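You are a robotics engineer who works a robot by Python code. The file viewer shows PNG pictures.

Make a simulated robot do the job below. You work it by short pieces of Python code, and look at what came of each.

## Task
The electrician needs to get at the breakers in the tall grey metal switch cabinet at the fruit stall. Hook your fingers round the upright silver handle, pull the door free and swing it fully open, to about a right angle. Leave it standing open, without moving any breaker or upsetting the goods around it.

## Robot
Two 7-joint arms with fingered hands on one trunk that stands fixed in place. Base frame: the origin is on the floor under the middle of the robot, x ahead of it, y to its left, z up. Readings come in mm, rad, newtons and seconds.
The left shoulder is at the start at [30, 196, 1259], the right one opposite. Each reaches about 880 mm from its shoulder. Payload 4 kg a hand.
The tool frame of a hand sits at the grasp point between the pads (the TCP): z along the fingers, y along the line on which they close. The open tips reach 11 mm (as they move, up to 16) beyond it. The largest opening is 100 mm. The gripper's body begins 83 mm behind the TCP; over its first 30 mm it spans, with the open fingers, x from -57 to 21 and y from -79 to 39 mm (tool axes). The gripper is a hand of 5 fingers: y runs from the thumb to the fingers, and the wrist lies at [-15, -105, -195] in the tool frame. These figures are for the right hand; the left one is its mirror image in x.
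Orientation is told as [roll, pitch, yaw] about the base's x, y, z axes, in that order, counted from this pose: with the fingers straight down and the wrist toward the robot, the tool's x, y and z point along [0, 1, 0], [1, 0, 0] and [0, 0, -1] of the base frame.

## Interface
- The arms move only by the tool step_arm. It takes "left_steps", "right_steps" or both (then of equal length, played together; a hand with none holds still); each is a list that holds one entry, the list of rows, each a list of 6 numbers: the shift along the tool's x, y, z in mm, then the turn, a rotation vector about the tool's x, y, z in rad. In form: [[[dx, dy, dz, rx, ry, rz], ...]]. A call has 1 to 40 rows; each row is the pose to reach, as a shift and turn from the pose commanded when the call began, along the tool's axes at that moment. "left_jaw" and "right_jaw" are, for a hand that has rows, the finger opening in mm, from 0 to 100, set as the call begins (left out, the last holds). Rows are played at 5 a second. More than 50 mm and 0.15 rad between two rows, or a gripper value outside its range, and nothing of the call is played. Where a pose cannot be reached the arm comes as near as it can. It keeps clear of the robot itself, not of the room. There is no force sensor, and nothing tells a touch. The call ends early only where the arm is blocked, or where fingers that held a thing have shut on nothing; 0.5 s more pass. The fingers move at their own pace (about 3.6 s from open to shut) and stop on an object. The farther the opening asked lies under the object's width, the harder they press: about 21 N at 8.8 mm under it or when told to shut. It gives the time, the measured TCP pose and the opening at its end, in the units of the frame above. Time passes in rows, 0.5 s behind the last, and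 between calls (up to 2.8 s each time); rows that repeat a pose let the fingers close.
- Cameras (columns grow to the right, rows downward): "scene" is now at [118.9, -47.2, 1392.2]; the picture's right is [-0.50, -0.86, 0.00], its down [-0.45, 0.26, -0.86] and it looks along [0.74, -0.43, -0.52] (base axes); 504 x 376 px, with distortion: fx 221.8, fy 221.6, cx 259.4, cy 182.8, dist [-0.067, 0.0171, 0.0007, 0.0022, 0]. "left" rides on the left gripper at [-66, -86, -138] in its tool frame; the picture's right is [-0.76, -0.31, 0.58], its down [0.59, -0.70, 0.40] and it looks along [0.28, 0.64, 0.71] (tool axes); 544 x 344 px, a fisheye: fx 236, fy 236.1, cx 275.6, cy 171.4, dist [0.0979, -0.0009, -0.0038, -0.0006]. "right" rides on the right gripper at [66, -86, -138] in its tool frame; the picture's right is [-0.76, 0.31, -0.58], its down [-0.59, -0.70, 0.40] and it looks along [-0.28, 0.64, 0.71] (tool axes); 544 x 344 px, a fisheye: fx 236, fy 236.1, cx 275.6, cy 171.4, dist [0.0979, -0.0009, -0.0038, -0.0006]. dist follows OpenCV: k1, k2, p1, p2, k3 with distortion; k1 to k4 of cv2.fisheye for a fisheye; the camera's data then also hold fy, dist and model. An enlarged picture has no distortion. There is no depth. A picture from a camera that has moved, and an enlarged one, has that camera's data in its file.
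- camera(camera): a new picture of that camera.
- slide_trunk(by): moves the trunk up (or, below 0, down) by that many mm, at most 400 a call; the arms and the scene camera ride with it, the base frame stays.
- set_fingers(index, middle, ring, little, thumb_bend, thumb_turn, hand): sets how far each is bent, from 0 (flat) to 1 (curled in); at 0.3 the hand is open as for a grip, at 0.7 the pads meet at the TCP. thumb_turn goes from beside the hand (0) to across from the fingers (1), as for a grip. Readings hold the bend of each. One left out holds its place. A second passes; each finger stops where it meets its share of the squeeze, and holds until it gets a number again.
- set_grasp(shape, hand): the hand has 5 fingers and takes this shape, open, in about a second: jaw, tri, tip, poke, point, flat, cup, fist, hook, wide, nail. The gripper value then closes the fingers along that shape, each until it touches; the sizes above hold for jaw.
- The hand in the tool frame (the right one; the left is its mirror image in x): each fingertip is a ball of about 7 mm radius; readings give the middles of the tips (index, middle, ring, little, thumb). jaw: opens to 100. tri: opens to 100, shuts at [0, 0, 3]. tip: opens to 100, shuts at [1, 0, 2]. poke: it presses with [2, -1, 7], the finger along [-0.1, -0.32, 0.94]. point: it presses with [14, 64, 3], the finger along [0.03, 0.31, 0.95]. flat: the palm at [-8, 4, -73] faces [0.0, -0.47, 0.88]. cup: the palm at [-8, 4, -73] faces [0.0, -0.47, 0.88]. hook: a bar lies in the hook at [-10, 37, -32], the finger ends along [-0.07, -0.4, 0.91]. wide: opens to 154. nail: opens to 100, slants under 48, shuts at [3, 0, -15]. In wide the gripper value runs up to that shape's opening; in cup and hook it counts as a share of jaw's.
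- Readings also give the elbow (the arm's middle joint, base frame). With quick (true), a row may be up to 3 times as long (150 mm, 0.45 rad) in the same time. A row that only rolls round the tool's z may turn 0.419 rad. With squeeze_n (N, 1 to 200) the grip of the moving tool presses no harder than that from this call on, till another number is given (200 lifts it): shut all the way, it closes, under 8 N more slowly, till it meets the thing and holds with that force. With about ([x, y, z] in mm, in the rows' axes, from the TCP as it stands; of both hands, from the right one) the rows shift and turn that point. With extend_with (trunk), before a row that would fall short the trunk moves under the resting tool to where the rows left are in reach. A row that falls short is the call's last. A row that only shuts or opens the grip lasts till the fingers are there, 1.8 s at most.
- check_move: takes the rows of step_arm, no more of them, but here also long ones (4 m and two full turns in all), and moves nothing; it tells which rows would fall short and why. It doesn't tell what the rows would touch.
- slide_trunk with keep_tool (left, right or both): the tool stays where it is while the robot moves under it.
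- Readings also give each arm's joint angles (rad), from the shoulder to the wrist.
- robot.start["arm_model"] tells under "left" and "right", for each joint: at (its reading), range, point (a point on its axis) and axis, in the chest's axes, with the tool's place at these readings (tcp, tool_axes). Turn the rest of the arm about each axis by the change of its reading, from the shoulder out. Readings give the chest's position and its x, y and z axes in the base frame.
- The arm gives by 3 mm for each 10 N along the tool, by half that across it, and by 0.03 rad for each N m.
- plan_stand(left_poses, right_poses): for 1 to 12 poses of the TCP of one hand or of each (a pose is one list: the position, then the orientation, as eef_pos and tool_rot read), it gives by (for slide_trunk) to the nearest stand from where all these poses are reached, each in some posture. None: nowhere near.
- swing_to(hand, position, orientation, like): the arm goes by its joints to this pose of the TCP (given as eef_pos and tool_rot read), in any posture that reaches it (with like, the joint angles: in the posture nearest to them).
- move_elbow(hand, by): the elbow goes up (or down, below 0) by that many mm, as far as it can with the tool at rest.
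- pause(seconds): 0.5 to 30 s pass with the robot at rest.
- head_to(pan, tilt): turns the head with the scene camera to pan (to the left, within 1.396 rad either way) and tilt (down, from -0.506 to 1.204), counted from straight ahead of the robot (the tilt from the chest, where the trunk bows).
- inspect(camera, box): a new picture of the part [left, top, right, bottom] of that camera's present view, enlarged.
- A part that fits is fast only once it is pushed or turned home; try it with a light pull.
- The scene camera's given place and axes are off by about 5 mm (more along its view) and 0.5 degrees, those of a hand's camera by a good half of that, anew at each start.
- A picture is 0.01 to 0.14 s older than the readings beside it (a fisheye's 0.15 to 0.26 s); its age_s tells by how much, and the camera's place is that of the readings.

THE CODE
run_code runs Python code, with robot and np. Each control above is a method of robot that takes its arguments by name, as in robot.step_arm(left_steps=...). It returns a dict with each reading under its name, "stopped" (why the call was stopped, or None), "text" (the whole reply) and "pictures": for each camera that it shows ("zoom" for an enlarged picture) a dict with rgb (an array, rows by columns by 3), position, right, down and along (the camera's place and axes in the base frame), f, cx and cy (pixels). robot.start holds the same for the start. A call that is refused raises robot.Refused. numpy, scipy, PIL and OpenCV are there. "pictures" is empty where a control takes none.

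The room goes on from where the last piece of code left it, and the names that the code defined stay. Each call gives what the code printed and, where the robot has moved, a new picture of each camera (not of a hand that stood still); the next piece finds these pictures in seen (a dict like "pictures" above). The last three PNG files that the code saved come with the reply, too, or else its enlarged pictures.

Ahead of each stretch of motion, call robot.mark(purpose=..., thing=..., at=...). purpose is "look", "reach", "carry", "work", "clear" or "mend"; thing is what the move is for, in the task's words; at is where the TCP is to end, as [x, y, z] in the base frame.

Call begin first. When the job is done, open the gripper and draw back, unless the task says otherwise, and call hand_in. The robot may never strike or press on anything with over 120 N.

Request:
begin()

```text
The code runs in /workdir/runs/start0.
clock: 0.0
left_eef_pos: [447.9, -63.2, 1251.4]
left_tool_rot: [0.0, 0.0, 0.0]
left_gripper_width: 99.8
left_shape: jaw
left_bend: [0.3, 0.3, 0.3, 0.3, 0.3, 0.98]
left_fingertips: [[-5.5, 55.5, -0.6], [10.5, 57.2, 3.8], [28.2, 58.0, 0.2], [42.3, 53.1, -20.5], [-0.2, -57.7, 3.2]]
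left_joint angles: [1.859, 0.26, -1.264, 1.885, 1.26, -1.866, 1.52]
left_elbow: [356.8, 254.7, 1352.9]
right_eef_pos: [401.1, -479.4, 1316.4]
right_tool_rot: [-0.002, -0.001, -0.001]
right_gripper_width: 99.8
right_shape: jaw
right_bend: [0.3, 0.3, 0.3, 0.3, 0.3, 0.98]
right_fingertips: [[6.2, 55.5, -0.3], [-11.1, 57.2, 4.2], [-27.3, 57.3, 0.6], [-43.2, 53.0, -21.2], [0.5, -58.1, 2.7]]
right_joint angles: [0.298, 1.71, 0.389, 1.742, 1.698, -1.555, 0.222]
right_elbow: [41.6, -536.3, 1325.9]
trunk travel left (down, up): [-457.0, 290.0]
chest position: [10.9, 0.7, 1260.0]
chest axes: [[0.9994, -0.0005, -0.0342], [0.0005, 1.0, 0.0002], [0.0342, -0.0002, 0.9994]]
head pan, tilt: [-0.529, 0.543]
at 0 s; pictures: scene, right, left
```

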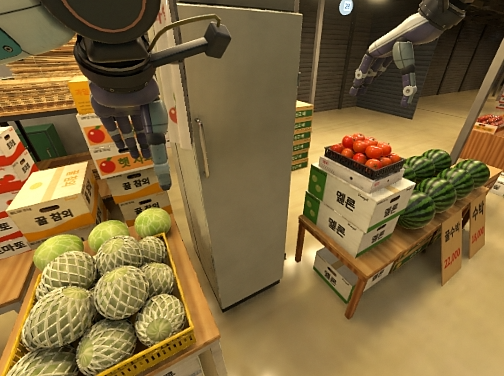

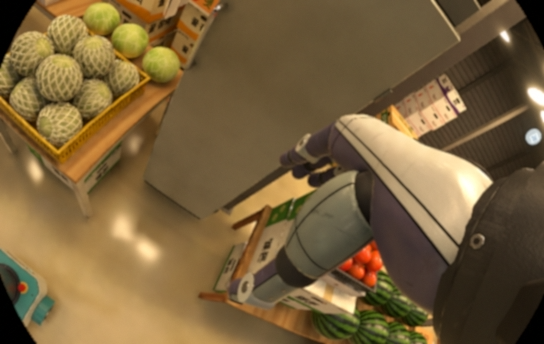

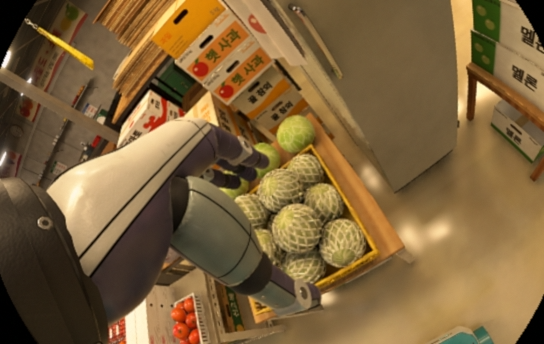

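```python
import numpy as np, cv2
from PIL import Image
print(robot.start.keys())
for k,p in robot.start['pictures'].items():
    print(k,{a:(b if a!='rgb' else b.shape) for a,b in p.items()})
print(robot.start['arm_model'])
S0=robot.start['pictures']
for k in S0:
    Image.fromarray(S0[k]['rgb']).resize((S0[k]['rgb'].shape[1]*3,S0[k]['rgb'].shape[0]*3),Image.LANCZOS).save(f's0_{k}.png')
```

```text
dict_keys(['stopped', 'text', 'clock', 'left_eef_pos', 'left_tool_rot', 'left_gripper_width', 'left_shape', 'left_bend', 'left_fingertips', 'left_joint angles', 'left_elbow', 'right_eef_pos', 'right_tool_rot', 'right_gripper_width', 'right_shape', 'right_bend', 'right_fingertips', 'right_joint angles', 'right_elbow', 'trunk travel left (down, up)', 'chest position', 'chest axes', 'head pan, tilt', 'pictures', 'arm_model'])
scene {'position': array([ 118.9,  -47.2, 1392.2]), 'right': array([-0.5043, -0.8635,  0.    ]), 'down': array([-0.4461,  0.2605, -0.8563]), 'along': array([ 0.7394, -0.4318, -0.5166]), 'f': 221.8, 'cx': 259.4, 'cy': 182.8, 'fy': 221.6, 'dist': array([-0.067 ,  0.0171,  0.0007,  0.0022,  0.    ]), 'model': 'radial', 'age_s': 0.1, 'rgb': (376, 504, 3)}
right {'position': array([ 313.8, -413. , 1455.9]), 'right': array([ 0.3069, -0.7568,  0.5771]), 'down': array([-0.7035, -0.5888, -0.398 ]), 'along': array([ 0.641 , -0.2838, -0.7131]), 'f': 236.0, 'cx': 275.6, 'cy': 171.4, 'fy': 236.1, 'dist': array([ 0.0979, -0.0009, -0.0038, -0.0006]), 'model': 'fisheye', 'age_s': 0.175, 'rgb': (344, 544, 3)}
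left {'position': array([ 360.5, -130.9, 1389.8]), 'right': array([-0.3089, -0.7565, -0.5765]), 'down': array([-0.7028,  0.5899, -0.3976]), 'along': array([ 0.6409,  0.2823, -0.7139]), 'f': 236.0, 'cx': 275.6, 'cy': 171.4, 'fy': 236.1, 'dist': array([ 0.0979, -0.0009, -0.0038, -0.0006]), 'model': 'fisheye', 'age_s': 0.227, 'rgb': (344, 544, 3)}
{'left': {'at': [1.85895, 0.25988, -1.26362, 1.88548, 1.25978, -1.86628, 1.52071], 'range': [[-1.15192, 2.96706], [-0.40143, 2.56563], [-2.56563, 2.56563], [0.03491, 2.51327], [-2.86234, 2.86234], [-2.00713, 2.00713], [-3.00197, 3.00197]], 'point': [[19.5, 125.4, 0.3], [19.5, 196.4, 0.2], [114.9, 222.9, 28.6], [342.0, 256.6, 105.6], [355.5, 158.5, 143.0], [324.2, -47.3, 198.3], [358.8, -47.3, 155.5]], 'axis': [[0.0, -1.0, 0.0002], [-0.2846, 0.0002, 0.9586], [-0.9265, -0.257, -0.275], [0.3458, -0.2924, -0.8916], [0.1453, 0.9554, -0.257], [-0.7767, -0.0507, -0.6279], [-0.6287, 0.0, 0.7777]], 'slides': [False, False, False, False, False, False, False], 'tcp': [436.0, -62.4, 7.1], 'tool_axes': [[-0.0005, 1.0, -0.0004], [0.9994, 0.0005, 0.0341], [0.0341, -0.0004, -0.9994]]}, 'right': {'at': [0.29897, 1.70955, 0.38991, 1.74149, 1.69838, -1.55491, 0.22235], 'range': [[-1.15192, 2.96706], [-0.40143, 2.56563], [-2.56563, 2.56563], [0.03491, 2.51327], [-2.86234, 2.86234], [-2.00713, 2.00713], [-3.00197, 3.00197]], 'point': [[19.5, -125.0, 0.3], [19.5, -196.0, 0.3], [15.3, -298.0, 13.9], [29.0, -534.3, 65.0], [109.7, -541.4, 133.1], [275.3, -493.9, 262.5], [309.9, -494.0, 219.8]], 'axis': [[0.0, -1.0, 0.0002], [-0.9555, 0.0, -0.2949], [-0.0408, -0.9904, 0.1324], [-0.6333, 0.1281, 0.7632], [0.7685, 0.2201, 0.6007], [0.1709, -0.9755, 0.1388], [0.6287, -0.0004, -0.7776]], 'slides': [False, False, False, False, False, False, False], 'tcp': [387.1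, -479.0, 71.3], 'tool_axes': [[0.0006, 1.0, -0.0001], [0.9994, -0.0005, 0.0342], [0.0342, -0.0001, -0.9994]]}}
at 0 s; pictures: s0_scene.png, s0_right.png, s0_left.png
```

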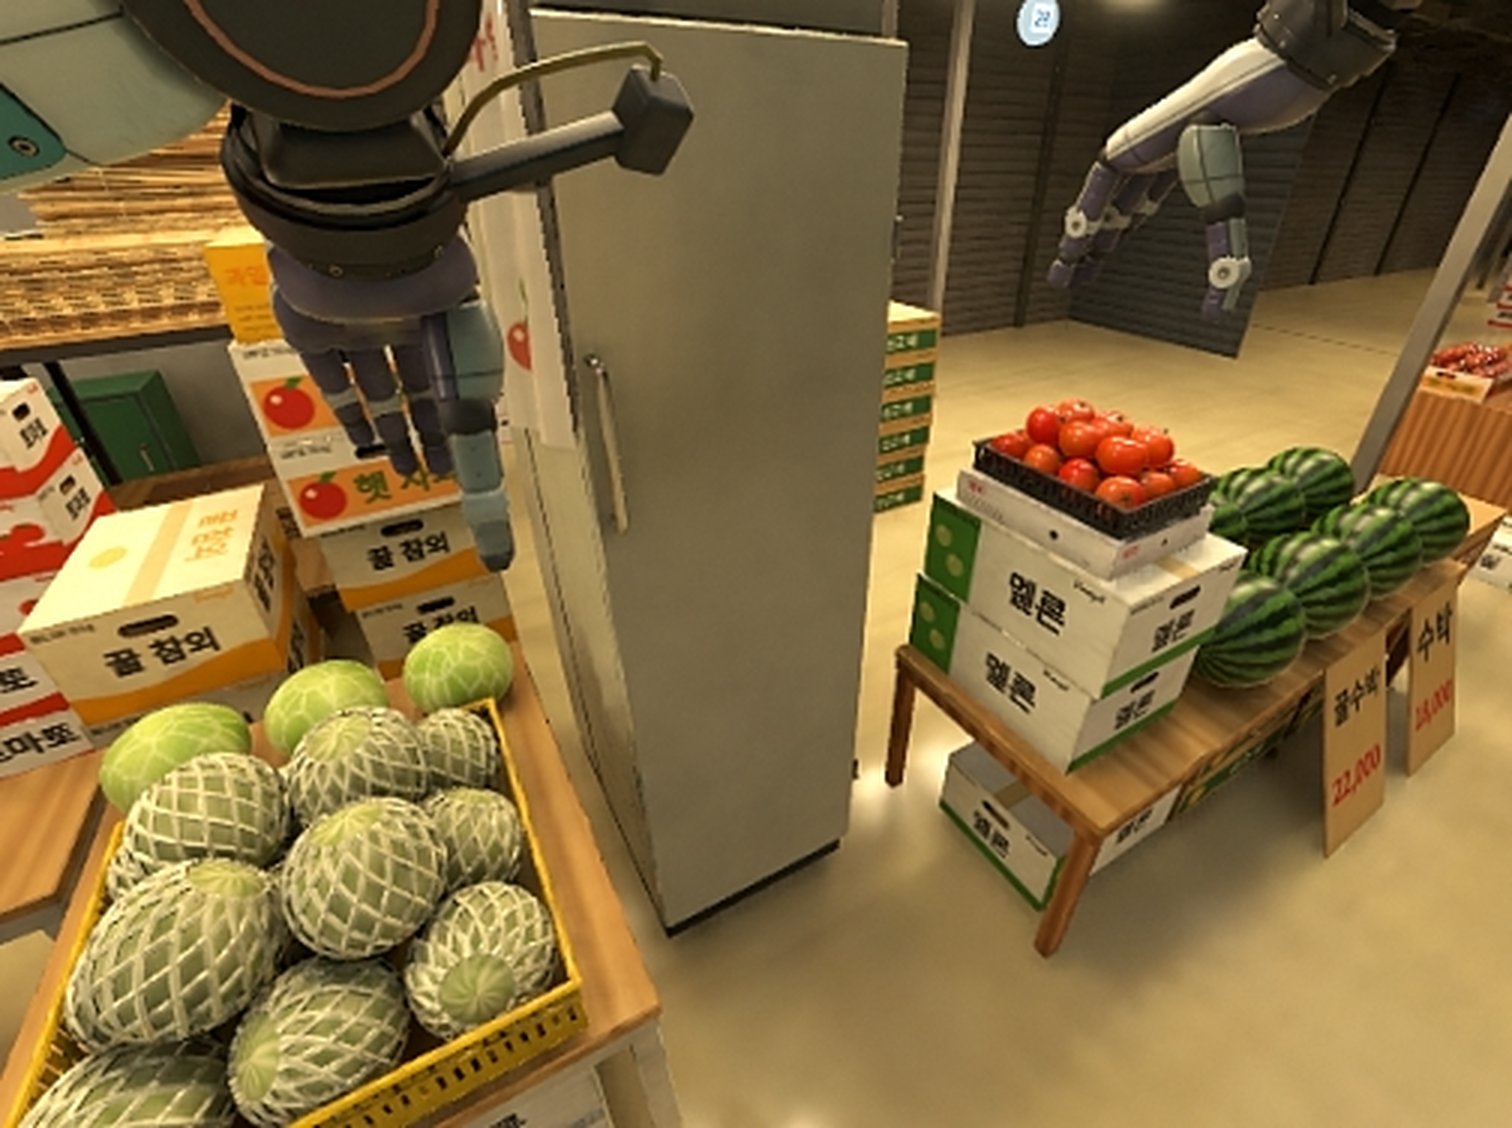

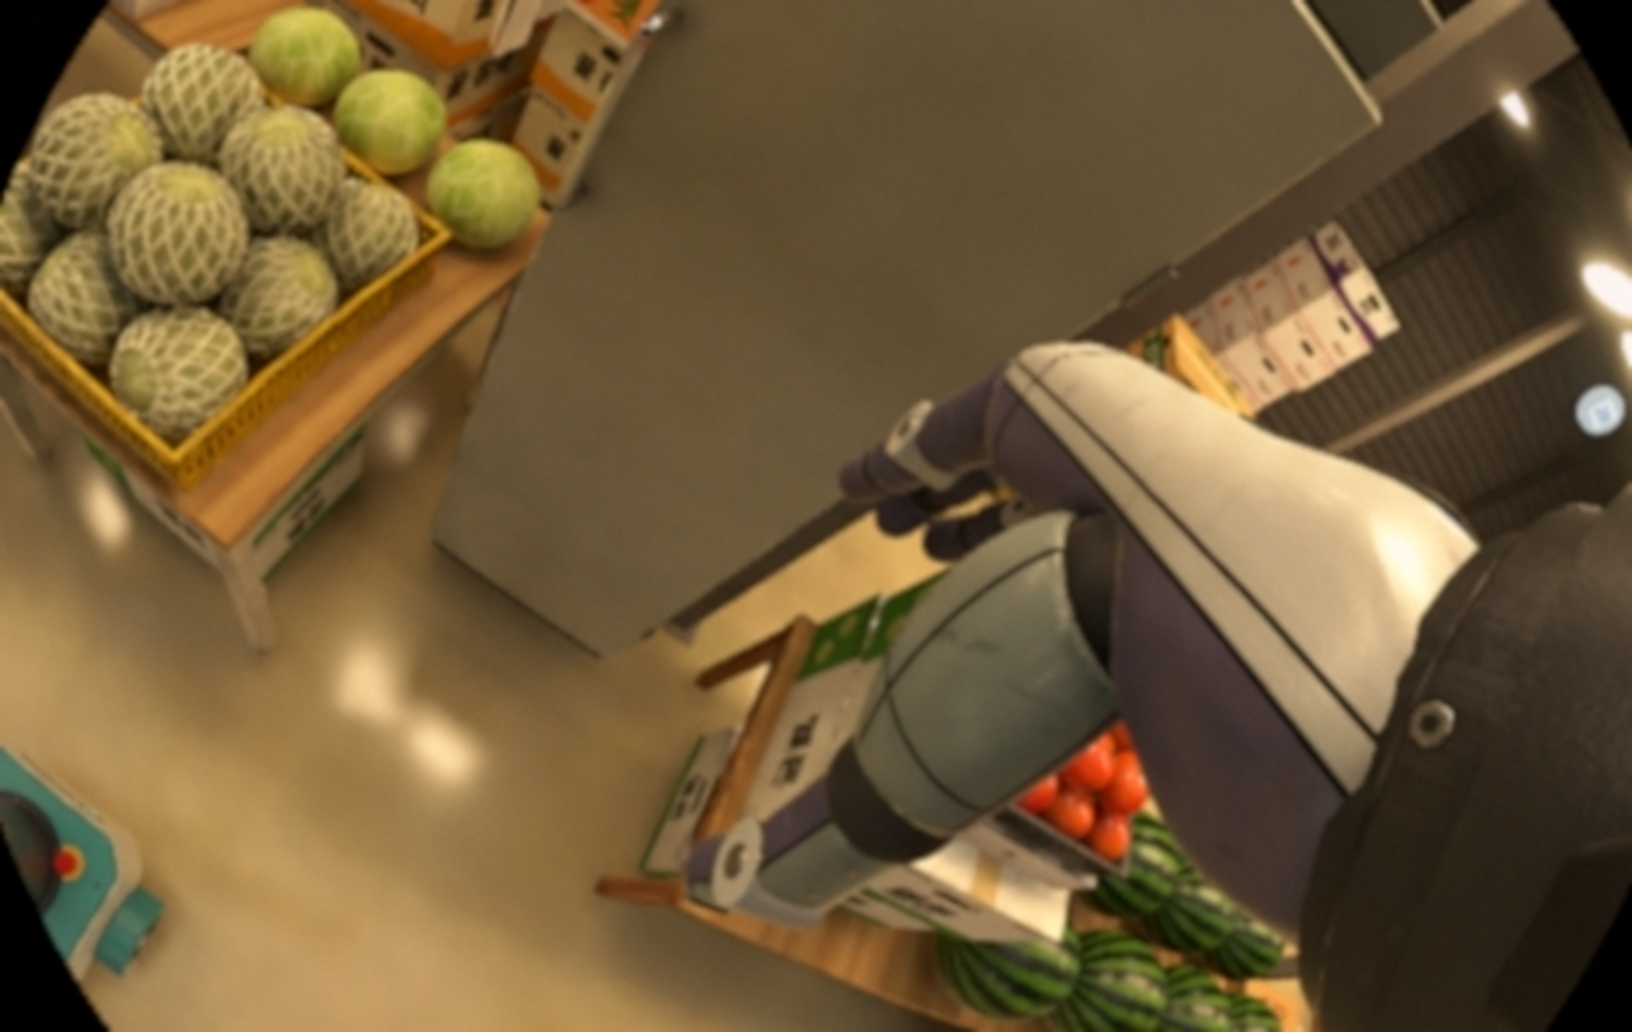

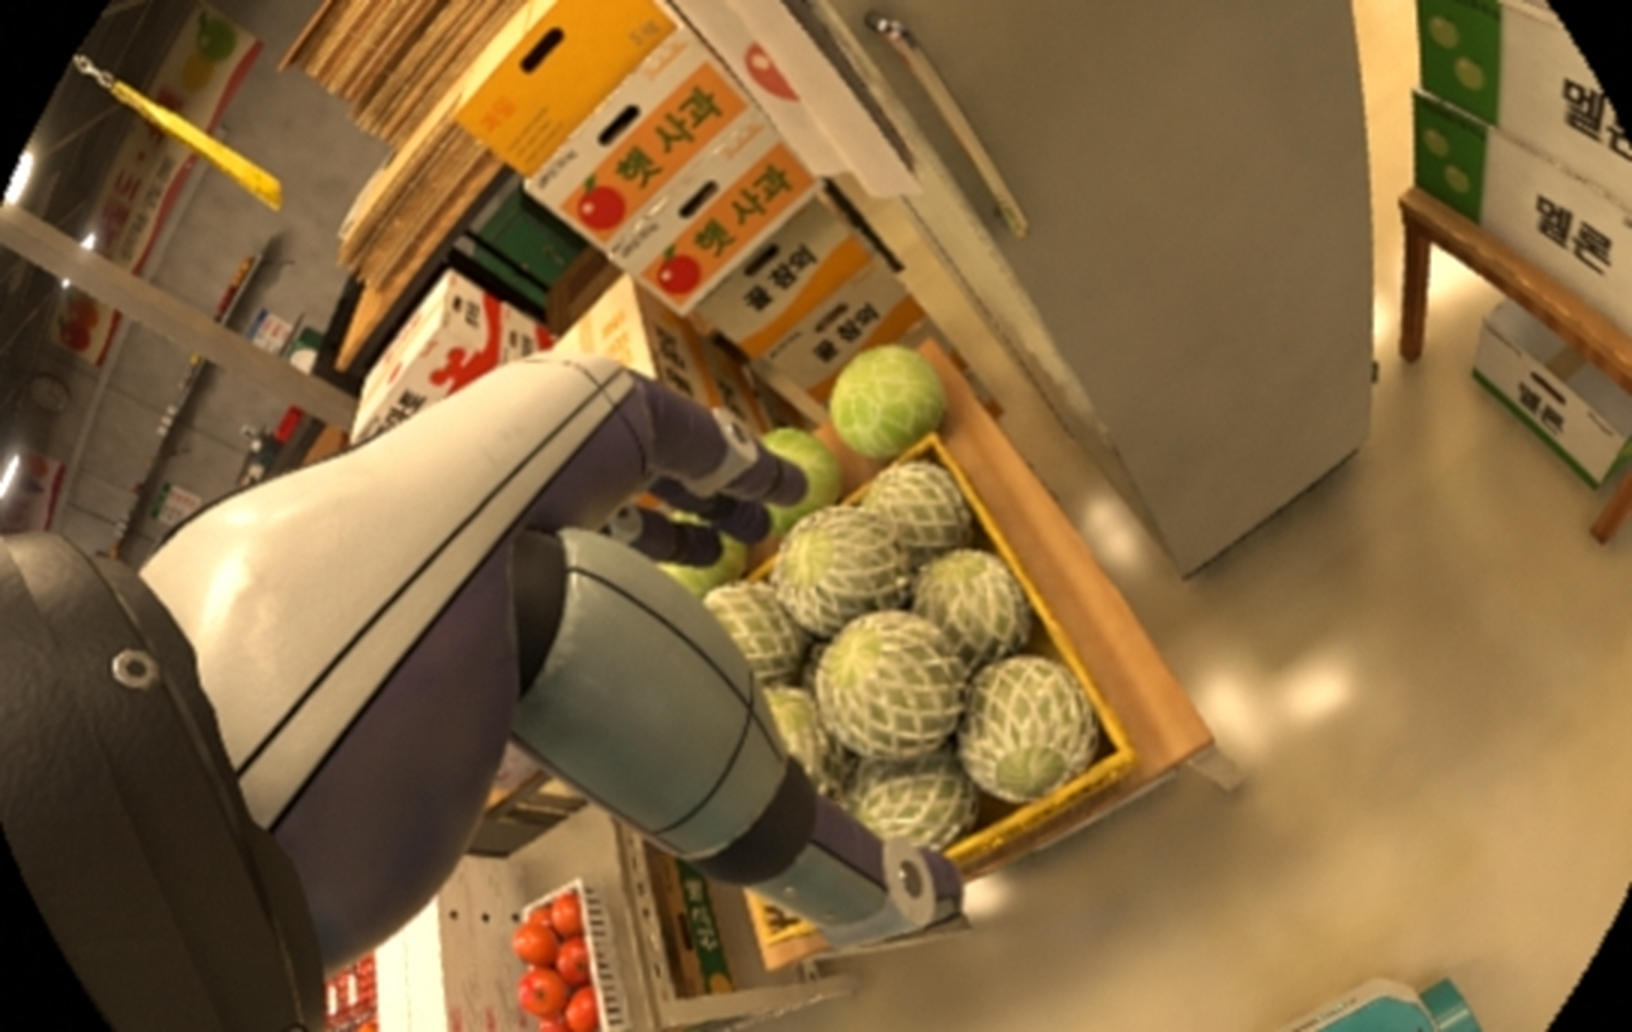

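```python
Z={}
def zoom(cam,box,name):
    r=robot.inspect(camera=cam,box=box)
    p=r['pictures']['zoom']; Z[name]=p
    Image.fromarray(p['rgb']).save(name+'.png')
    print(name,{a:(b if a!='rgb' else b.shape) for a,b in p.items()})
    return p
zoom('scene',[160,105,250,190],'zs_h')
zoom('left',[270,0,370,90],'zl_h')
zoom('right',[160,0,250,85],'zr_h')
```

```text
zs_h {'position': array([ 118.9,  -47.2, 1392.2]), 'right': array([-0.5043, -0.8635,  0.    ]), 'down': array([-0.4461,  0.2605, -0.8563]), 'along': array([ 0.7394, -0.4318, -0.5166]), 'f': 958.8, 'cx': 492.7, 'cy': 344.7, 'age_s': 0.1, 'rgb': (376, 504, 3)}
zl_h {'position': array([ 360.5, -130.9, 1389.8]), 'right': array([-0.3089, -0.7565, -0.5765]), 'down': array([-0.7028,  0.5899, -0.3976]), 'along': array([ 0.6409,  0.2823, -0.7139]), 'f': 1053.0, 'cx': 33.3, 'cy': 917.4, 'age_s': 0.227, 'rgb': (544, 544, 3)}
zr_h {'position': array([ 313.8, -413. , 1455.9]), 'right': array([ 0.3069, -0.7568,  0.5771]), 'down': array([-0.7035, -0.5888, -0.398 ]), 'along': array([ 0.641 , -0.2838, -0.7131]), 'f': 1058.2, 'cx': 650.1, 'cy': 945.2, 'age_s': 0.175, 'rgb': (544, 544, 3)}
at 0 s; pictures: zs_h.png, zl_h.png, zr_h.png
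```

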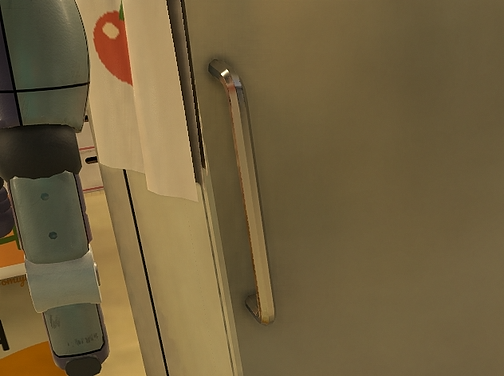

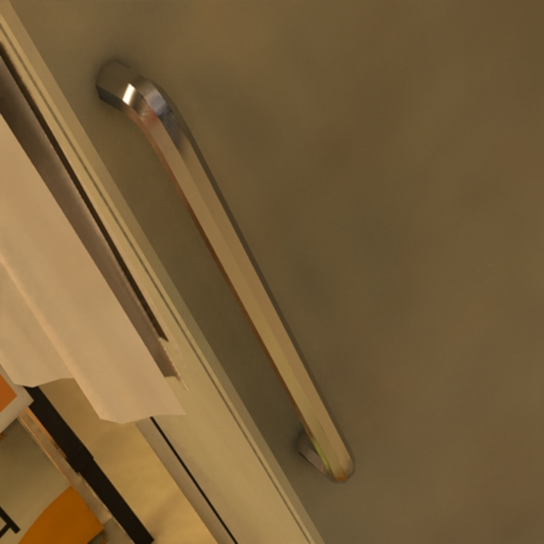

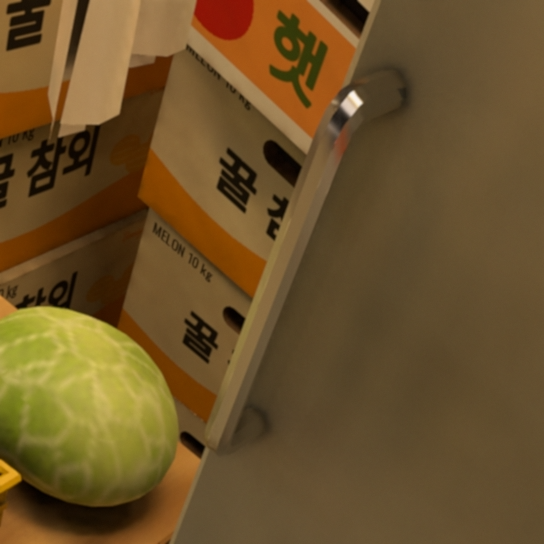

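```python
def ray(p,u,v):
    fx=p['f']; fy=p.get('fy',fx)
    K=np.array([[fx,0,p['cx']],[0,fy,p['cy']],[0,0,1.]])
    pt=np.array([[[u,v]]],float)
    if p.get('model')=='fisheye':
        x,y=cv2.fisheye.undistortPoints(pt,K,np.array(p['dist'],float))[0,0]
    elif p.get('model')=='radial':
        x,y=cv2.undistortPoints(pt,K,np.array(p['dist'],float))[0,0]
    else:
        x,y=(u-p['cx'])/fx,(v-p['cy'])/fy
    d=x*np.array(p['right'])+y*np.array(p['down'])+np.array(p['along'])
    return np.array(p['position'],float),d/np.linalg.norm(d)
def proj(p,P):
    P=np.atleast_2d(np.array(P,float))
    R=np.array([p['right'],p['down'],p['along']])
    Q=(P-np.array(p['position']))@R.T
    fx=p['f']; fy=p.get('fy',fx)
    K=np.array([[fx,0,p['cx']],[0,fy,p['cy']],[0,0,1.]])
    if p.get('model')=='fisheye':
        r=np.hypot(Q[:,0],Q[:,1]); th=np.arctan2(r,Q[:,2]); k=p['dist']
        td=th*(1+k[0]*th**2+k[1]*th**4+k[2]*th**6+k[3]*th**8)
        return np.c_[fx*td*Q[:,0]/r+p['cx'],fy*td*Q[:,1]/r+p['cy']]
    if p.get('model')=='radial':
        return cv2.projectPoints(Q,np.zeros(3),np.zeros(3),K,np.array(p['dist'],float))[0][:,0]
    return np.c_[fx*Q[:,0]/Q[:,2]+p['cx'],fy*Q[:,1]/Q[:,2]+p['cy']]
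def tri(obs):
    A=np.zeros((3,3));b=np.zeros(3);rs=[]
    for p,u,v in obs:
        o,d=ray(p,u,v);M=np.eye(3)-np.outer(d,d);A+=M;b+=M@o;rs.append((o,M))
    X=np.linalg.solve(A,b)
    return X.round(1),[round(float(np.linalg.norm(M@(X-o))),1) for o,M in rs]
def onplane(p,u,v,n,c):
    o,d=ray(p,u,v);n=np.array(n,float);return (o+d*(c-n@o)/(n@d)).round(1)
np.set_printoptions(suppress=True,precision=3,linewidth=150)
print('top foot',tri([(Z['zs_h'],217,68),(Z['zl_h'],115,80),(Z['zr_h'],395,88)]))
print('bot foot',tri([(Z['zs_h'],253,304),(Z['zl_h'],310,446),(Z['zr_h'],253,424)]))
print('top bend',tri([(Z['zs_h'],233,85),(Z['zl_h'],152,105),(Z['zr_h'],345,110)]))
print('bot bend',tri([(Z['zs_h'],266,315),(Z['zl_h'],339,468),(Z['zr_h'],218,438)]))
def q(u): return (u+.5)/3-.5
sc,ri,le=S0['scene'],S0['right'],S0['left']
print('door BL',tri([(sc,q(668),q(927)),(ri,q(436),q(541)),(le,q(1185),q(575))]))
print('door BR',tri([(sc,q(847),q(835)),(ri,q(600),q(657)),(le,q(1368),q(440))]))
print('door TR',tri([(sc,q(906),q(43)),(ri,q(1380),q(120))]))
print('hinge low',tri([(sc,q(856),q(768)),(le,q(1375),q(372))]))
print('table corner near',tri([(sc,q(660),q(1008)),(ri,q(228),q(545)),(le,q(1213),q(740))]))
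print('crate corner near',tri([(sc,q(580),q(982)),(ri,q(175),q(462)),(le,q(1130),q(752))]))
print('crate corner far',tri([(sc,q(492),q(703)),(ri,q(448),q(233)),(le,q(935),q(437))]))
print('right table far corner',tri([(sc,q(900),q(648)),(ri,q(808),q(617)),(le,q(1405),q(195))]))
print('right table near leg',tri([(sc,q(1046),q(953)),(ri,q(600),q(887)),(le,q(1600),q(540))]))
zoom('scene',[265,0,345,100],'zs_tr')
zoom('right',[360,10,480,130],'zr_tr')
zoom('scene',[205,230,315,325],'zs_b')
```

```text
top foot (array([ 857. , -234.5, 1200.5]), [4.5, 2.4, 2.4])
bot foot (array([ 856.4, -233.9,  996.9]), [4.9, 2.4, 2.7])
top bend (array([ 815.5, -233.3, 1198.6]), [5.2, 3.9, 1.7])
bot bend (array([ 817. , -232.9, 1005.4]), [5.1, 2.2, 3.1])
door BL (array([ 884.2, -222.7,   31.4]), [4.3, 2.2, 3.4])
door BR (array([ 840.1, -627.8,  120. ]), [13.4, 8.5, 8.3])
door TR (array([ 851.5, -642.6, 1512.2]), [1.1, 1.1])
hinge low (array([ 890.4, -688.6,  235.3]), [2.9, 2.9])
table corner near (array([ 502.4, -107.1,  569.3]), [6.6, 6.1, 0.8])
crate corner near (array([514.5, -37.4, 676.4]), [4.8, 3.0, 2.7])
crate corner far (array([990. , -34.8, 674. ]), [9.7, 6.6, 4.1])
right table far corner (array([ 996.9, -868.7,  433. ]), [9.3, 7.6, 4.4])
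right table near leg (array([ 466.5, -873. ,   -9.2]), [12.5, 10.1, 2.5])
zs_tr {'position': array([ 118.9,  -47.2, 1392.2]), 'right': array([-0.504, -0.864,  0.   ]), 'down': array([-0.446,  0.261, -0.856]), 'along': array([ 0.739, -0.432, -0.517]), 'f': 770.4, 'cx': 87.4, 'cy': 667.0, 'age_s': 0.1, 'rgb': (376, 504, 3)}
zr_tr {'position': array([ 313.8, -413. , 1455.9]), 'right': array([ 0.307, -0.757,  0.577]), 'down': array([-0.704, -0.589, -0.398]), 'along': array([ 0.641, -0.284, -0.713]), 'f': 622.2, 'cx': -231.5, 'cy': 634.5, 'age_s': 0.175, 'rgb': (544, 544, 3)}
zs_b {'position': array([ 118.9,  -47.2, 1392.2]), 'right': array([-0.504, -0.864,  0.   ]), 'down': array([-0.446,  0.261, -0.856]), 'along': array([ 0.739, -0.432, -0.517]), 'f': 841.6, 'cx': 250.7, 'cy': -180.0, 'age_s': 0.1, 'rgb': (376, 504, 3)}
at 0 s; pictures: zs_tr.png, zr_tr.png, zs_b.png
```

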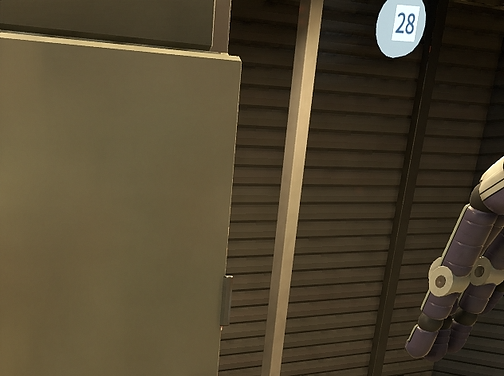

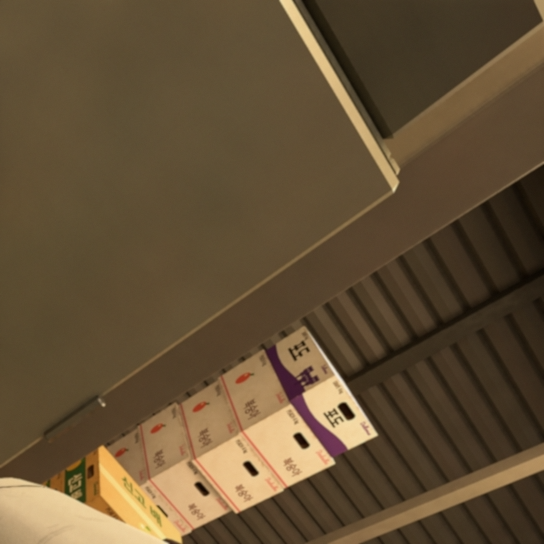

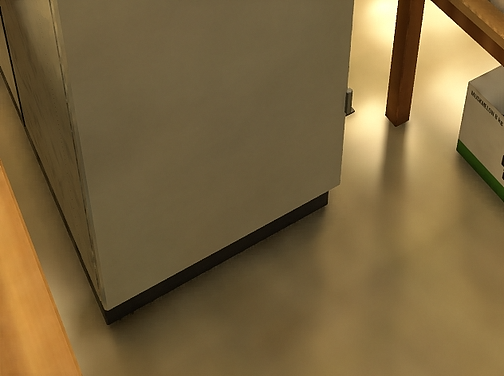

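```python
zoom('scene',[270,50,330,110],'zs_hg')
zoom('right',[350,65,415,130],'zr_hg')
zoom('right',[135,160,245,240],'zr_b')
```

```text
zs_hg {'position': array([ 118.9,  -47.2, 1392.2]), 'right': array([-0.504, -0.864,  0.   ]), 'down': array([-0.446,  0.261, -0.856]), 'along': array([ 0.739, -0.432, -0.517]), 'f': 1317.5, 'cx': 5.5, 'cy': 812.5, 'age_s': 0.1, 'rgb': (376, 504, 3)}
zr_hg {'position': array([ 313.8, -413. , 1455.9]), 'right': array([ 0.307, -0.757,  0.577]), 'down': array([-0.704, -0.589, -0.398]), 'along': array([ 0.641, -0.284, -0.713]), 'f': 1527.0, 'cx': -496.8, 'cy': 807.0, 'age_s': 0.175, 'rgb': (544, 544, 3)}
zr_b {'position': array([ 313.8, -413. , 1455.9]), 'right': array([ 0.307, -0.757,  0.577]), 'down': array([-0.704, -0.589, -0.398]), 'along': array([ 0.641, -0.284, -0.713]), 'f': 1015.6, 'cx': 676.1, 'cy': 133.7, 'age_s': 0.175, 'rgb': (544, 544, 3)}
at 0 s; pictures: zs_hg.png, zr_hg.png, zr_b.png
```

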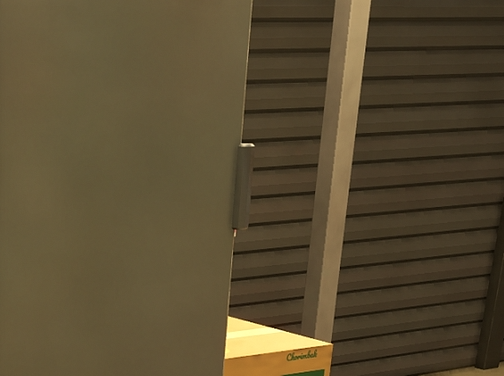

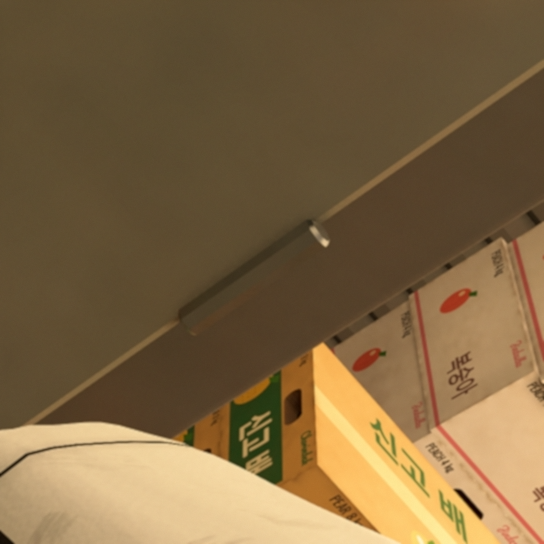

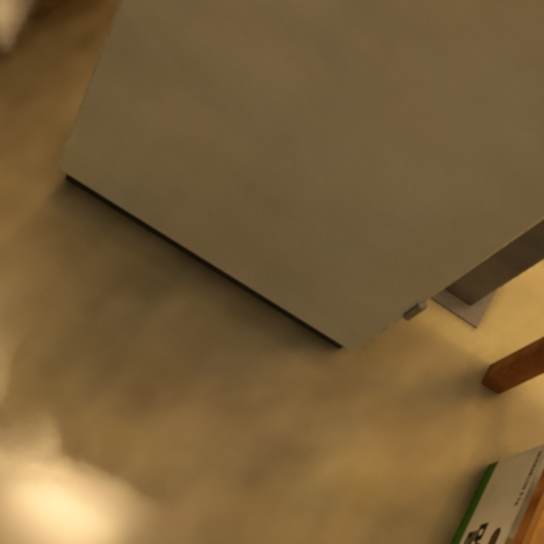

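```python
zoom('left',[375,100,480,205],'zl_b')
zoom('scene',[280,110,440,330],'zs_rt')
zoom('scene',[140,0,260,130],'zs_tl')
```

```text
zl_b {'position': array([ 360.5, -130.9, 1389.8]), 'right': array([-0.309, -0.756, -0.577]), 'down': array([-0.703,  0.59 , -0.398]), 'along': array([ 0.641,  0.282, -0.714]), 'f': 835.8, 'cx': -368.3, 'cy': 357.7, 'age_s': 0.227, 'rgb': (544, 544, 3)}
zs_rt {'position': array([ 118.9,  -47.2, 1392.2]), 'right': array([-0.504, -0.864,  0.   ]), 'down': array([-0.446,  0.261, -0.856]), 'along': array([ 0.739, -0.432, -0.517]), 'f': 360.9, 'cx': 80.7, 'cy': 123.7, 'age_s': 0.1, 'rgb': (376, 504, 3)}
zs_tl {'position': array([ 118.9,  -47.2, 1392.2]), 'right': array([-0.504, -0.864,  0.   ]), 'down': array([-0.446,  0.261, -0.856]), 'along': array([ 0.739, -0.432, -0.517]), 'f': 592.1, 'cx': 421.0, 'cy': 518.1, 'age_s': 0.1, 'rgb': (376, 504, 3)}
at 0 s; pictures: zl_b.png, zs_rt.png, zs_tl.png
```

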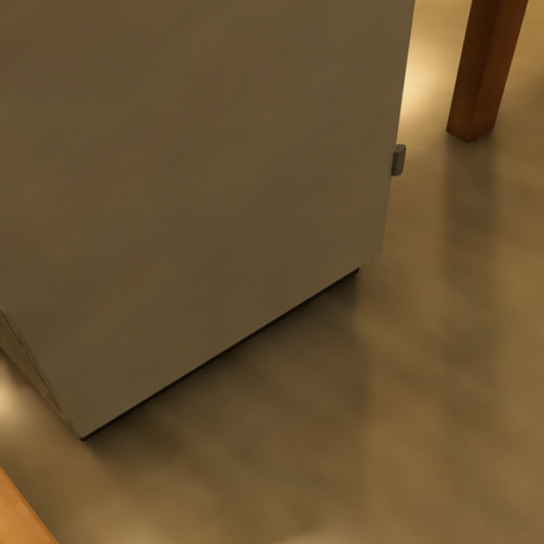

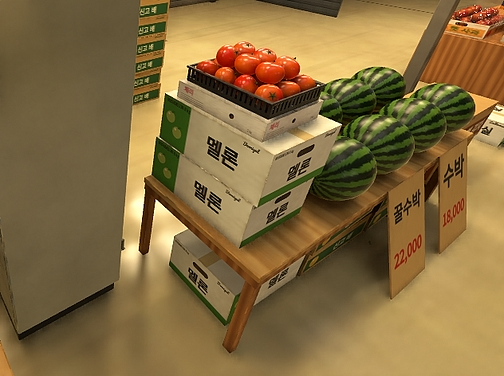

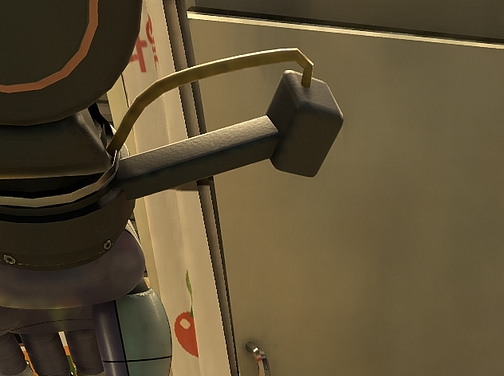

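```python
print('hinge top',tri([(Z['zs_hg'],246,145),(Z['zr_hg'],318,233)]))
print('hinge bot',tri([(Z['zs_hg'],240,228),(Z['zr_hg'],187,323)]))
print('door TR',tri([(Z['zs_tr'],241,61),(Z['zr_tr'],395,190)]))
print('door BL',tri([(Z['zs_b'],107,310),(Z['zr_b'],62,169),(Z['zl_b'],81,437)]))
print('door BR',tri([(Z['zs_b'],340,184),(Z['zr_b'],349,349),(Z['zl_b'],382,252)]))
print('low hinge top',tri([(Z['zs_b'],350,90),(Z['zr_b'],423,305),(Z['zl_b'],400,147)]))
print('door TL',onplane(Z['zs_tl'],188,15,[1,0,0],855))
print('door left edge', onplane(Z['zs_h'],241,376,[1,0,0],856),onplane(Z['zl_h'],322,540,[1,0,0],856),onplane(Z['zl_h'],12,0,[1,0,0],856),onplane(Z['zr_h'],380,0,[1,0,0],856),onplane(Z['zr_h'],175,540,[1,0,0],856))
print('plinth',onplane(Z['zs_b'],108,325,[0,0,1],0),onplane(Z['zs_b'],328,204,[0,0,1],0))
print('rt legs',onplane(Z['zs_rt'],145,255,[0,0,1],0),onplane(Z['zs_rt'],230,353,[0,0,1],0))
print('rt top',onplane(Z['zs_rt'],144,178,[0,0,1],440),onplane(Z['zs_rt'],257,278,[0,0,1],440))
for nm,u,v in [('box top far',164,93),('box top near',268,156),('tray far',187,66),('tray near',270,105),('tom',226,47)]:
    print(nm,onplane(Z['zs_rt'],u,v,[0,1,0],-900))
```

```text
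hinge top (array([ 847. , -646.9, 1325.8]), [2.8, 2.8])
hinge bot (array([ 846.7, -646.9, 1277.8]), [3.3, 3.3])
door TR (array([ 848.8, -643.5, 1510. ]), [2.0, 2.0])
door BL (array([ 869.1, -217.5,   59.4]), [7.8, 5.0, 2.9])
door BR (array([ 853.3, -647.1,   91.1]), [10.8, 7.9, 4.6])
low hinge top (array([ 858.3, -657. ,  316.4]), [9.0, 6.6, 3.3])
door TL [ 855.  -222.3 1510.1]
door left edge [ 856.  -216.3  924. ] [ 856.  -214.6  942.5] [ 856.  -216.  1249.8] [ 856.  -214.8 1226.1] [ 856.  -215.5  880.6]
plinth [ 871.8 -221.6    0. ] [ 870.1 -649.1    0. ]
rt legs [ 938.  -872.4    0. ] [ 443.6 -865.6    0. ]
rt top [ 980.2 -849.8  440. ] [ 445.  -847.9  440. ]
box top far [ 981.7 -900.   812.9]
box top near [ 554.7 -900.   801.6]
tray far [ 894.8 -900.   947.3]
tray near [ 591.7 -900.   943.8]
tom [ 763.7 -900.  1050.4]
at 0 s; pictures: none, as the robot has not moved
```

```python
from scipy.spatial.transform import Rotation as Rot, Slerp
from scipy.optimize import least_squares
R0=np.array([[0,1,0],[1,0,0],[0,0,-1.]]).T
def rpy2R(r): return Rot.from_euler('xyz',r).as_matrix()@R0
def R2rpy(R): return Rot.from_matrix(R@R0.T).as_euler('xyz')
AM=robot.start['arm_model']['right']
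def fk(q,st=robot.start):
    C=np.array(st['chest axes']).T; c=np.array(st['chest position'])
    R=np.eye(3);t=np.zeros(3);pts=[]
    for i in range(7):
        p=np.array(AM['point'][i]);a=np.array(AM['axis'][i]);a=a/np.linalg.norm(a)
        pts.append(C@(R@p+t)+c)
        Ri=Rot.from_rotvec(a*(q[i]-AM['at'][i])).as_matrix()
        t=R@(p-Ri@p)+t;R=R@Ri
    return C@(R@np.array(AM['tcp'])+t)+c, C@R@np.array(AM['tool_axes']).T, np.array(pts)
P,R,pts=fk(AM['at']);print(P,R,pts)
print(np.linalg.norm(pts[3]-pts[1]),np.linalg.norm(pts[5]-pts[3]),R.T@(pts[5]-P))
def handR(psi_deg): return rpy2R([np.pi/2,0,np.radians(psi_deg-23.7)])
H=np.array([850,-648.]);B0=np.array([816,-233.])
def barpos(th):
    a=np.radians(th);c,s=np.cos(a),np.sin(a);d=B0-H
    return H+np.array([c*d[0]-s*d[1],s*d[0]+c*d[1]])
bt=np.array([-10,37,-32.])
def pose(th,psi,z=1125):
    R=handR(psi);return np.r_[barpos(th),z]-R@bt,R
for th,psi in [(0,10),(0,0),(0,-10),(0,-20),(30,10),(60,10),(60,25),(90,20),(90,10),(90,0),(90,-10),(95,0)]:
    P,R=pose(th,psi);W=P+R@np.array([-15,-105,-195])
    r=robot.plan_stand(right_poses=[list(P)+list(R2rpy(R))])
    print(th,psi,P.round(),W.round(),np.linalg.norm(W-pts[1]).round(),r['text'][:200])
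```

```text
[ 399.967 -478.508 1317.923] [[ 0.001  1.    -0.   ]
 [ 1.    -0.001  0.   ]
 [ 0.    -0.    -1.   ]] [[  30.336 -124.31  1259.608]
 [  30.301 -195.31  1259.594]
 [  26.517 -297.31  1273.309]
 [  41.838 -533.627 1323.862]
 [ 124.816 -540.781 1389.16 ]
 [ 294.765 -493.39  1512.828]
 [ 327.884 -493.499 1468.971]]
344.561225022916 318.27545570395984 [ -14.982 -105.183 -194.901]
0 10 [ 788. -193. 1135.] [ 639. -358. 1120.] 646.0 by: -300.0
0 0 [ 795. -189. 1135.] [ 620. -325. 1120.] 620.0 by: -300.0
0 -10 [ 803. -186. 1135.] [ 607. -290. 1120.] 601.0 by: -300.0
0 -20 [ 811. -184. 1135.] [ 601. -253. 1120.] 590.0 by: -300.0
30 10 [ 585. -266. 1135.] [ 436. -430. 1120.] 490.0 by: 0.0
60 10 [ 445. -430. 1135.] [ 297. -595. 1120.] 500.0 by: 0.0
60 25 [ 436. -439. 1135.] [ 335. -636. 1120.] 554.0 by: -100.0
90 20 [ 400. -648. 1135.] [ 283. -835. 1120.] 702.0 by: None
90 10 [ 407. -642. 1135.] [ 258. -807. 1120.] 667.0 by: None
90 0 [ 414. -638. 1135.] [ 239. -774. 1120.] 631.0 by: -100.0
90 -10 [ 422. -635. 1135.] [ 226. -739. 1120.] 594.0 by: -100.0
95 0 [ 419. -674. 1135.] [ 244. -810. 1120.] 666.0 by: None
at 0 s; pictures: scene
```

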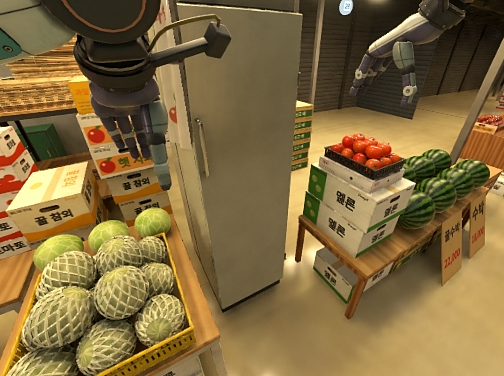

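```python
ST=robot.start
cmdP=np.array(ST['right_eef_pos'],float);cmdR=rpy2R(ST['right_tool_rot'])
def rows_for(poses,P0=None,R0_=None):
    P0=cmdP if P0 is None else P0; Ra=cmdR if R0_ is None else R0_
    return [[float(x) for x in np.r_[Ra.T@(P-P0),Rot.from_matrix(Ra.T@R).as_rotvec()]] for P,R in poses]
for psi0,psi1 in [(0,0),(-10,0),(0,-10),(-10,-10),(0,5)]:
    P,R=pose(0,psi0)
    path=[(P+[-80,-50,0],R),(P+[0,-50,0],R),(P,R)]+[pose(t,psi0+(psi1-psi0)*t/90) for t in range(10,91,10)]+[pose(93,psi1),pose(96,psi1)]
    r=robot.check_move(right_steps=[rows_for(path)])
    print(psi0,psi1,r['text'][:900]);print()
print(r.keys())
```

```text
0 0 right hand would fall short: row 1, 2, 3, 4, 5, 6, 7, 8, 9, 10, 11, 14 (row 1: joint 1, 5 at its end (1 is at the shoulder); short by 110.0 mm and 0.419 rad; the last pose is in reach with the trunk moved by -50.0 mm; with extend_with the robot looks for a place from which the rows are in reach)
right fingertips at the last pose, as now bent (base frame): [[469.0, -703.0, 1142.0], [472.0, -700.0, 1125.0], [471.0, -703.0, 1108.0], [459.0, -721.0, 1093.0], [367.0, -654.0, 1136.0]]

-10 0 right hand would fall short: row 2, 3, 4, 13, 14 (row 2: joint 1, 2 at its end (1 is at the shoulder); short by 65.0 mm and 0.0 rad; the last pose is in reach with the trunk moved by -50.0 mm; with extend_with the robot looks for a place from which the rows are in reach)
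right fingertips at the last pose, as now bent (base frame): [[469.0, -703.0, 1142.0], [472.0, -700.0, 1125.0], [471.0, -703.0, 1108.0], [459.0, -721.0, 1093.0], [367.0, -654.0, 1136.0]]

0 -10 right hand would fall short: row 1, 2, 3, 4, 5, 6, 7, 8, 9, 10, 11 (row 1: joint 1, 5 at its end (1 is at the shoulder); short by 110.0 mm and 0.419 rad; another posture of the arm reaches the last pose; with extend_with the robot looks for a place from which the rows are in reach)
right fingertips at the last pose, as now bent (base frame): [[472.0, -708.0, 1142.0], [476.0, -706.0, 1125.0], [474.0, -709.0, 1108.0], [459.0, -724.0, 1093.0], [380.0, -643.0, 1136.0]]

-10 -10 right hand would fall short: row 2, 3, 4 (row 2: joint 1, 2 at its end (1 is at the shoulder); short by 65.0 mm and 0.0 rad; another posture of the arm reaches the last pose; with extend_with the robot looks for a place from which the rows are in reach)
right fingertips at the last pose, as now bent (base frame): [[472.0, -708.0, 1142.0], [476.0, -706.0, 1125.0], [474.0, -709.0, 1108.0], [459.0, -724.0, 1093.0], [380.0, -643.0, 1136.0]]

0 5 right hand would fall short: row 1, 2, 3, 4, 5, 6, 7, 8, 9, 10, 11, 12, 13, 14 (row 1: joint 1, 5 at its end (1 is at the shoulder); short by 110.0 mm and 0.419 rad; no clear posture reaches the last pose from here; it does with the tool turned by [0.349, -0.122, -0.367] rad about the base axes; with extend_with the robot looks for a place from which the rows are in reach)
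right fingertips at the last pose, as now bent (base frame): [[467.0, -700.0, 1142.0], [470.0, -697.0, 1125.0], [469.0, -701.0, 1108.0], [458.0, -719.0, 1093.0], [361.0, -661.0, 1136.0]]

dict_keys(['stopped', 'text', 'right hand would fall short', 'right fingertips at the last pose, as now bent (base frame)', 'pictures'])
at 0 s; pictures: scene
```

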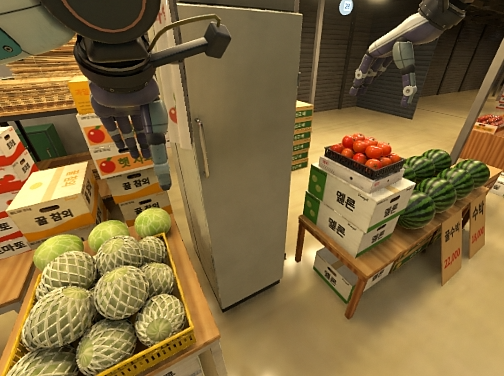

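```python
LIM=np.array(AM['range'])
def ik(P,R,q0,st=robot.start,w=0.5,qn=None):
    qn=np.array(q0 if qn is None else qn)
    def f(q):
        p,r,_=fk(q,st)
        return np.r_[p-P,300*Rot.from_matrix(r.T@R).as_rotvec(),w*(q-qn)]
    s=least_squares(f,np.clip(q0,LIM[:,0]+1e-3,LIM[:,1]-1e-3),bounds=(LIM[:,0],LIM[:,1]))
    return s.x,np.linalg.norm(s.fun[:6])
rng=np.random.default_rng(0)
P,R=pose(0,0)
for i in range(14):
    q0=rng.uniform(LIM[:,0],LIM[:,1]);q,e=ik(P,R,q0)
    if e<1: print(q,round(e,2),fk(q)[2][3].round())
print(fk(np.zeros(7)))
```

```text
[ 1.742  0.473 -2.566  0.907  1.712  0.691  2.091] 0.0 [ 344. -337. 1277.]
[ 1.075 -0.109  0.823  0.907 -2.381  1.053 -3.002] 0.01 [ 337. -180. 1104.]
[ 1.742 -0.023  2.566  0.908 -0.53  -1.142 -0.676] 0.0 [ 374. -204. 1281.]
[ 0.93   0.175  0.122  0.907 -1.826  0.755 -2.78 ] 0.01 [ 313. -259. 1073.]
[ 0.931  0.174  0.126  0.907 -1.829  0.757 -2.781] 0.01 [ 313. -259. 1073.]
[ 0.962  0.403 -0.389  0.907 -1.336  0.507 -2.776] 0.0 [ 304. -319. 1090.]
[ 1.473  0.636 -1.806  0.908 -2.144 -0.395 -0.925] 0.01 [ 320. -375. 1214.]
[ 1.634  0.573 -2.216  0.908 -1.721 -0.543 -1.049] 0.01 [ 332. -361. 1250.]
[ 1.166  0.603 -1.075  0.907  2.862 -0.291 -0.151] 0.01 [ 306. -368. 1146.]
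[ 1.019  0.494 -0.639  0.907 -1.028  0.402 -2.873] 0.02 [ 303. -342. 1108.]
[ 1.742 -0.023  2.566  0.907  2.612  1.142  2.466] 0.0 [ 374. -204. 1281.]
[ 0.927  0.209  0.049  0.907 -1.763  0.719 -2.768] 0.02 [ 311. -268. 1073.]
[ 0.985  0.006  0.503  0.907  1.004 -0.931  0.259] 0.01 [ 325. -212. 1082.]
(array([ -32.655, -180.21 ,  382.22 ]), array([[ 0.001,  0.778, -0.628],
       [ 1.   , -0.   ,  0.   ],
       [ 0.   , -0.628, -0.778]]), array([[  30.336, -124.31 , 1259.608],
       [  30.296, -195.31 , 1259.594],
       [  26.812, -195.28 , 1156.667],
       [  49.136, -195.355,  915.552],
       [  15.316, -195.298,  815.27 ],
       [   8.   , -195.219,  599.935],
       [   6.187, -195.301,  545.007]]))
at 0 s; pictures: none, as the robot has not moved
```

```python
for a in [(0,0),(0,-10),(90,0),(95,-10)]:
    print(a,robot.check_move(right_steps=[rows_for([pose(*a)])])['right hand would fall short'])
robot.mark(purpose='reach',thing='upright silver handle of the switch cabinet',at=[795,-189,1135])
ST=robot.set_grasp(shape='hook',hand='right')
print(ST['text'])
zoom('scene',[330,0,470,120],'zs_hook')
zoom('right',[230,60,480,310],'zr_hook')
```

```text
(0, 0) row 1 (row 1: joint 1, 5 at its end (1 is at the shoulder); short by 153.0 mm and 0.471 rad; another posture of the arm reaches the last pose; with extend_with the robot looks for a place from which the rows are in reach)
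(0, -10) row 1 (row 1: joint 1, 2 at its end (1 is at the shoulder); short by 51.0 mm and 0.157 rad; another posture of the arm reaches the last pose; with extend_with the robot looks for a place from which the rows are in reach)
Traceback (most recent call last):
  File "code10", line 3, in <module>
    print(a,robot.check_move(right_steps=[rows_for([pose(*a)])])['right hand would fall short'])
            ~~~~~~~~~~~~~~~~~~~~~~~~~~~~~~~~~~~~~~~~~~~~~~~~~~~~^^^^^^^^^^^^^^^^^^^^^^^^^^^^^^^
KeyError: 'right hand would fall short'
at 0 s; pictures: scene
```

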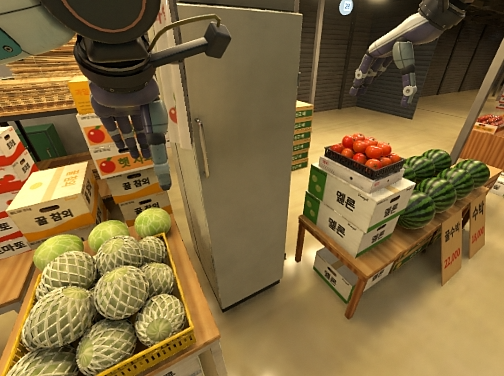

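```python
zoom('scene',[330,0,470,120],'zs_jaw')
zoom('right',[230,60,480,310],'zr_jaw')
robot.mark(purpose='reach',thing='upright silver handle of the switch cabinet',at=[795,-189,1135])
ST=robot.set_grasp(shape='hook',hand='right')
print(ST['text'])
zoom('scene',[330,0,470,120],'zs_hook')
zoom('right',[230,60,480,310],'zr_hook')
```

```text
zs_jaw {'position': array([ 118.9,  -47.2, 1392.2]), 'right': array([-0.504, -0.864,  0.   ]), 'down': array([-0.446,  0.261, -0.856]), 'along': array([ 0.739, -0.432, -0.517]), 'f': 633.3, 'cx': -169.2, 'cy': 557.7, 'age_s': 0.1, 'rgb': (376, 504, 3)}
zr_jaw {'position': array([ 313.8, -413. , 1455.9]), 'right': array([ 0.307, -0.757,  0.577]), 'down': array([-0.704, -0.589, -0.398]), 'along': array([ 0.641, -0.284, -0.713]), 'f': 381.1, 'cx': 85.5, 'cy': 236.4, 'age_s': 0.175, 'rgb': (544, 544, 3)}
clock: 1.6
left_eef_pos: [448.0, -63.0, 1251.6]
left_tool_rot: [0.0, 0.0, 0.0]
left_gripper_width: 99.8
left_shape: jaw
left_bend: [0.3, 0.3, 0.3, 0.3, 0.3, 0.98]
left_fingertips: [[-5.5, 55.5, -0.6], [10.5, 57.2, 3.8], [28.2, 58.0, 0.2], [42.3, 53.1, -20.5], [-0.2, -57.7, 3.2]]
left_joint angles: [1.859, 0.26, -1.264, 1.885, 1.26, -1.866, 1.52]
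left_elbow: [356.8, 254.7, 1352.9]
right_eef_pos: [401.3, -479.3, 1316.3]
right_tool_rot: [-0.002, -0.001, -0.001]
right_gripper_width: 40.0
right_shape: hook
right_bend: [0.46, 0.37, 0.44, 0.53, 0.72, 0.13]
right_fingertips: [[8.5, 42.8, -9.4], [-10.3, 48.9, -2.0], [-28.7, 41.8, -7.4], [-48.6, 34.4, -22.3], [48.8, 47.9, -38.8]]
right_joint angles: [0.298, 1.71, 0.389, 1.742, 1.7, -1.553, 0.223]
right_elbow: [41.3, -535.4, 1325.8]
trunk travel left (down, up): [-457.0, 290.0]
chest position: [10.9, 0.7, 1260.0]
chest axes: [[0.9994, -0.0005, -0.0342], [0.0005, 1.0, 0.0002], [0.0342, -0.0002, 0.9994]]
head pan, tilt: [-0.529, 0.543]
zs_hook {'position': array([ 118.9,  -47.2, 1392.2]), 'right': array([-0.504, -0.864,  0.   ]), 'down': array([-0.446,  0.261, -0.856]), 'along': array([ 0.739, -0.432, -0.517]), 'f': 633.3, 'cx': -169.2, 'cy': 557.7, 'age_s': 0.097, 'rgb': (376, 504, 3)}
zr_hook {'position': array([ 314.1, -412.9, 1455.8]), 'right': array([ 0.307, -0.757,  0.577]), 'down': array([-0.704, -0.589, -0.398]), 'along': array([ 0.641, -0.284, -0.713]), 'f': 381.1, 'cx': 85.5, 'cy': 236.4, 'age_s': 0.172, 'rgb': (544, 544, 3)}
at 2 s; pictures: scene, right, zr_jaw.png, zs_hook.png, zr_hook.png
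```

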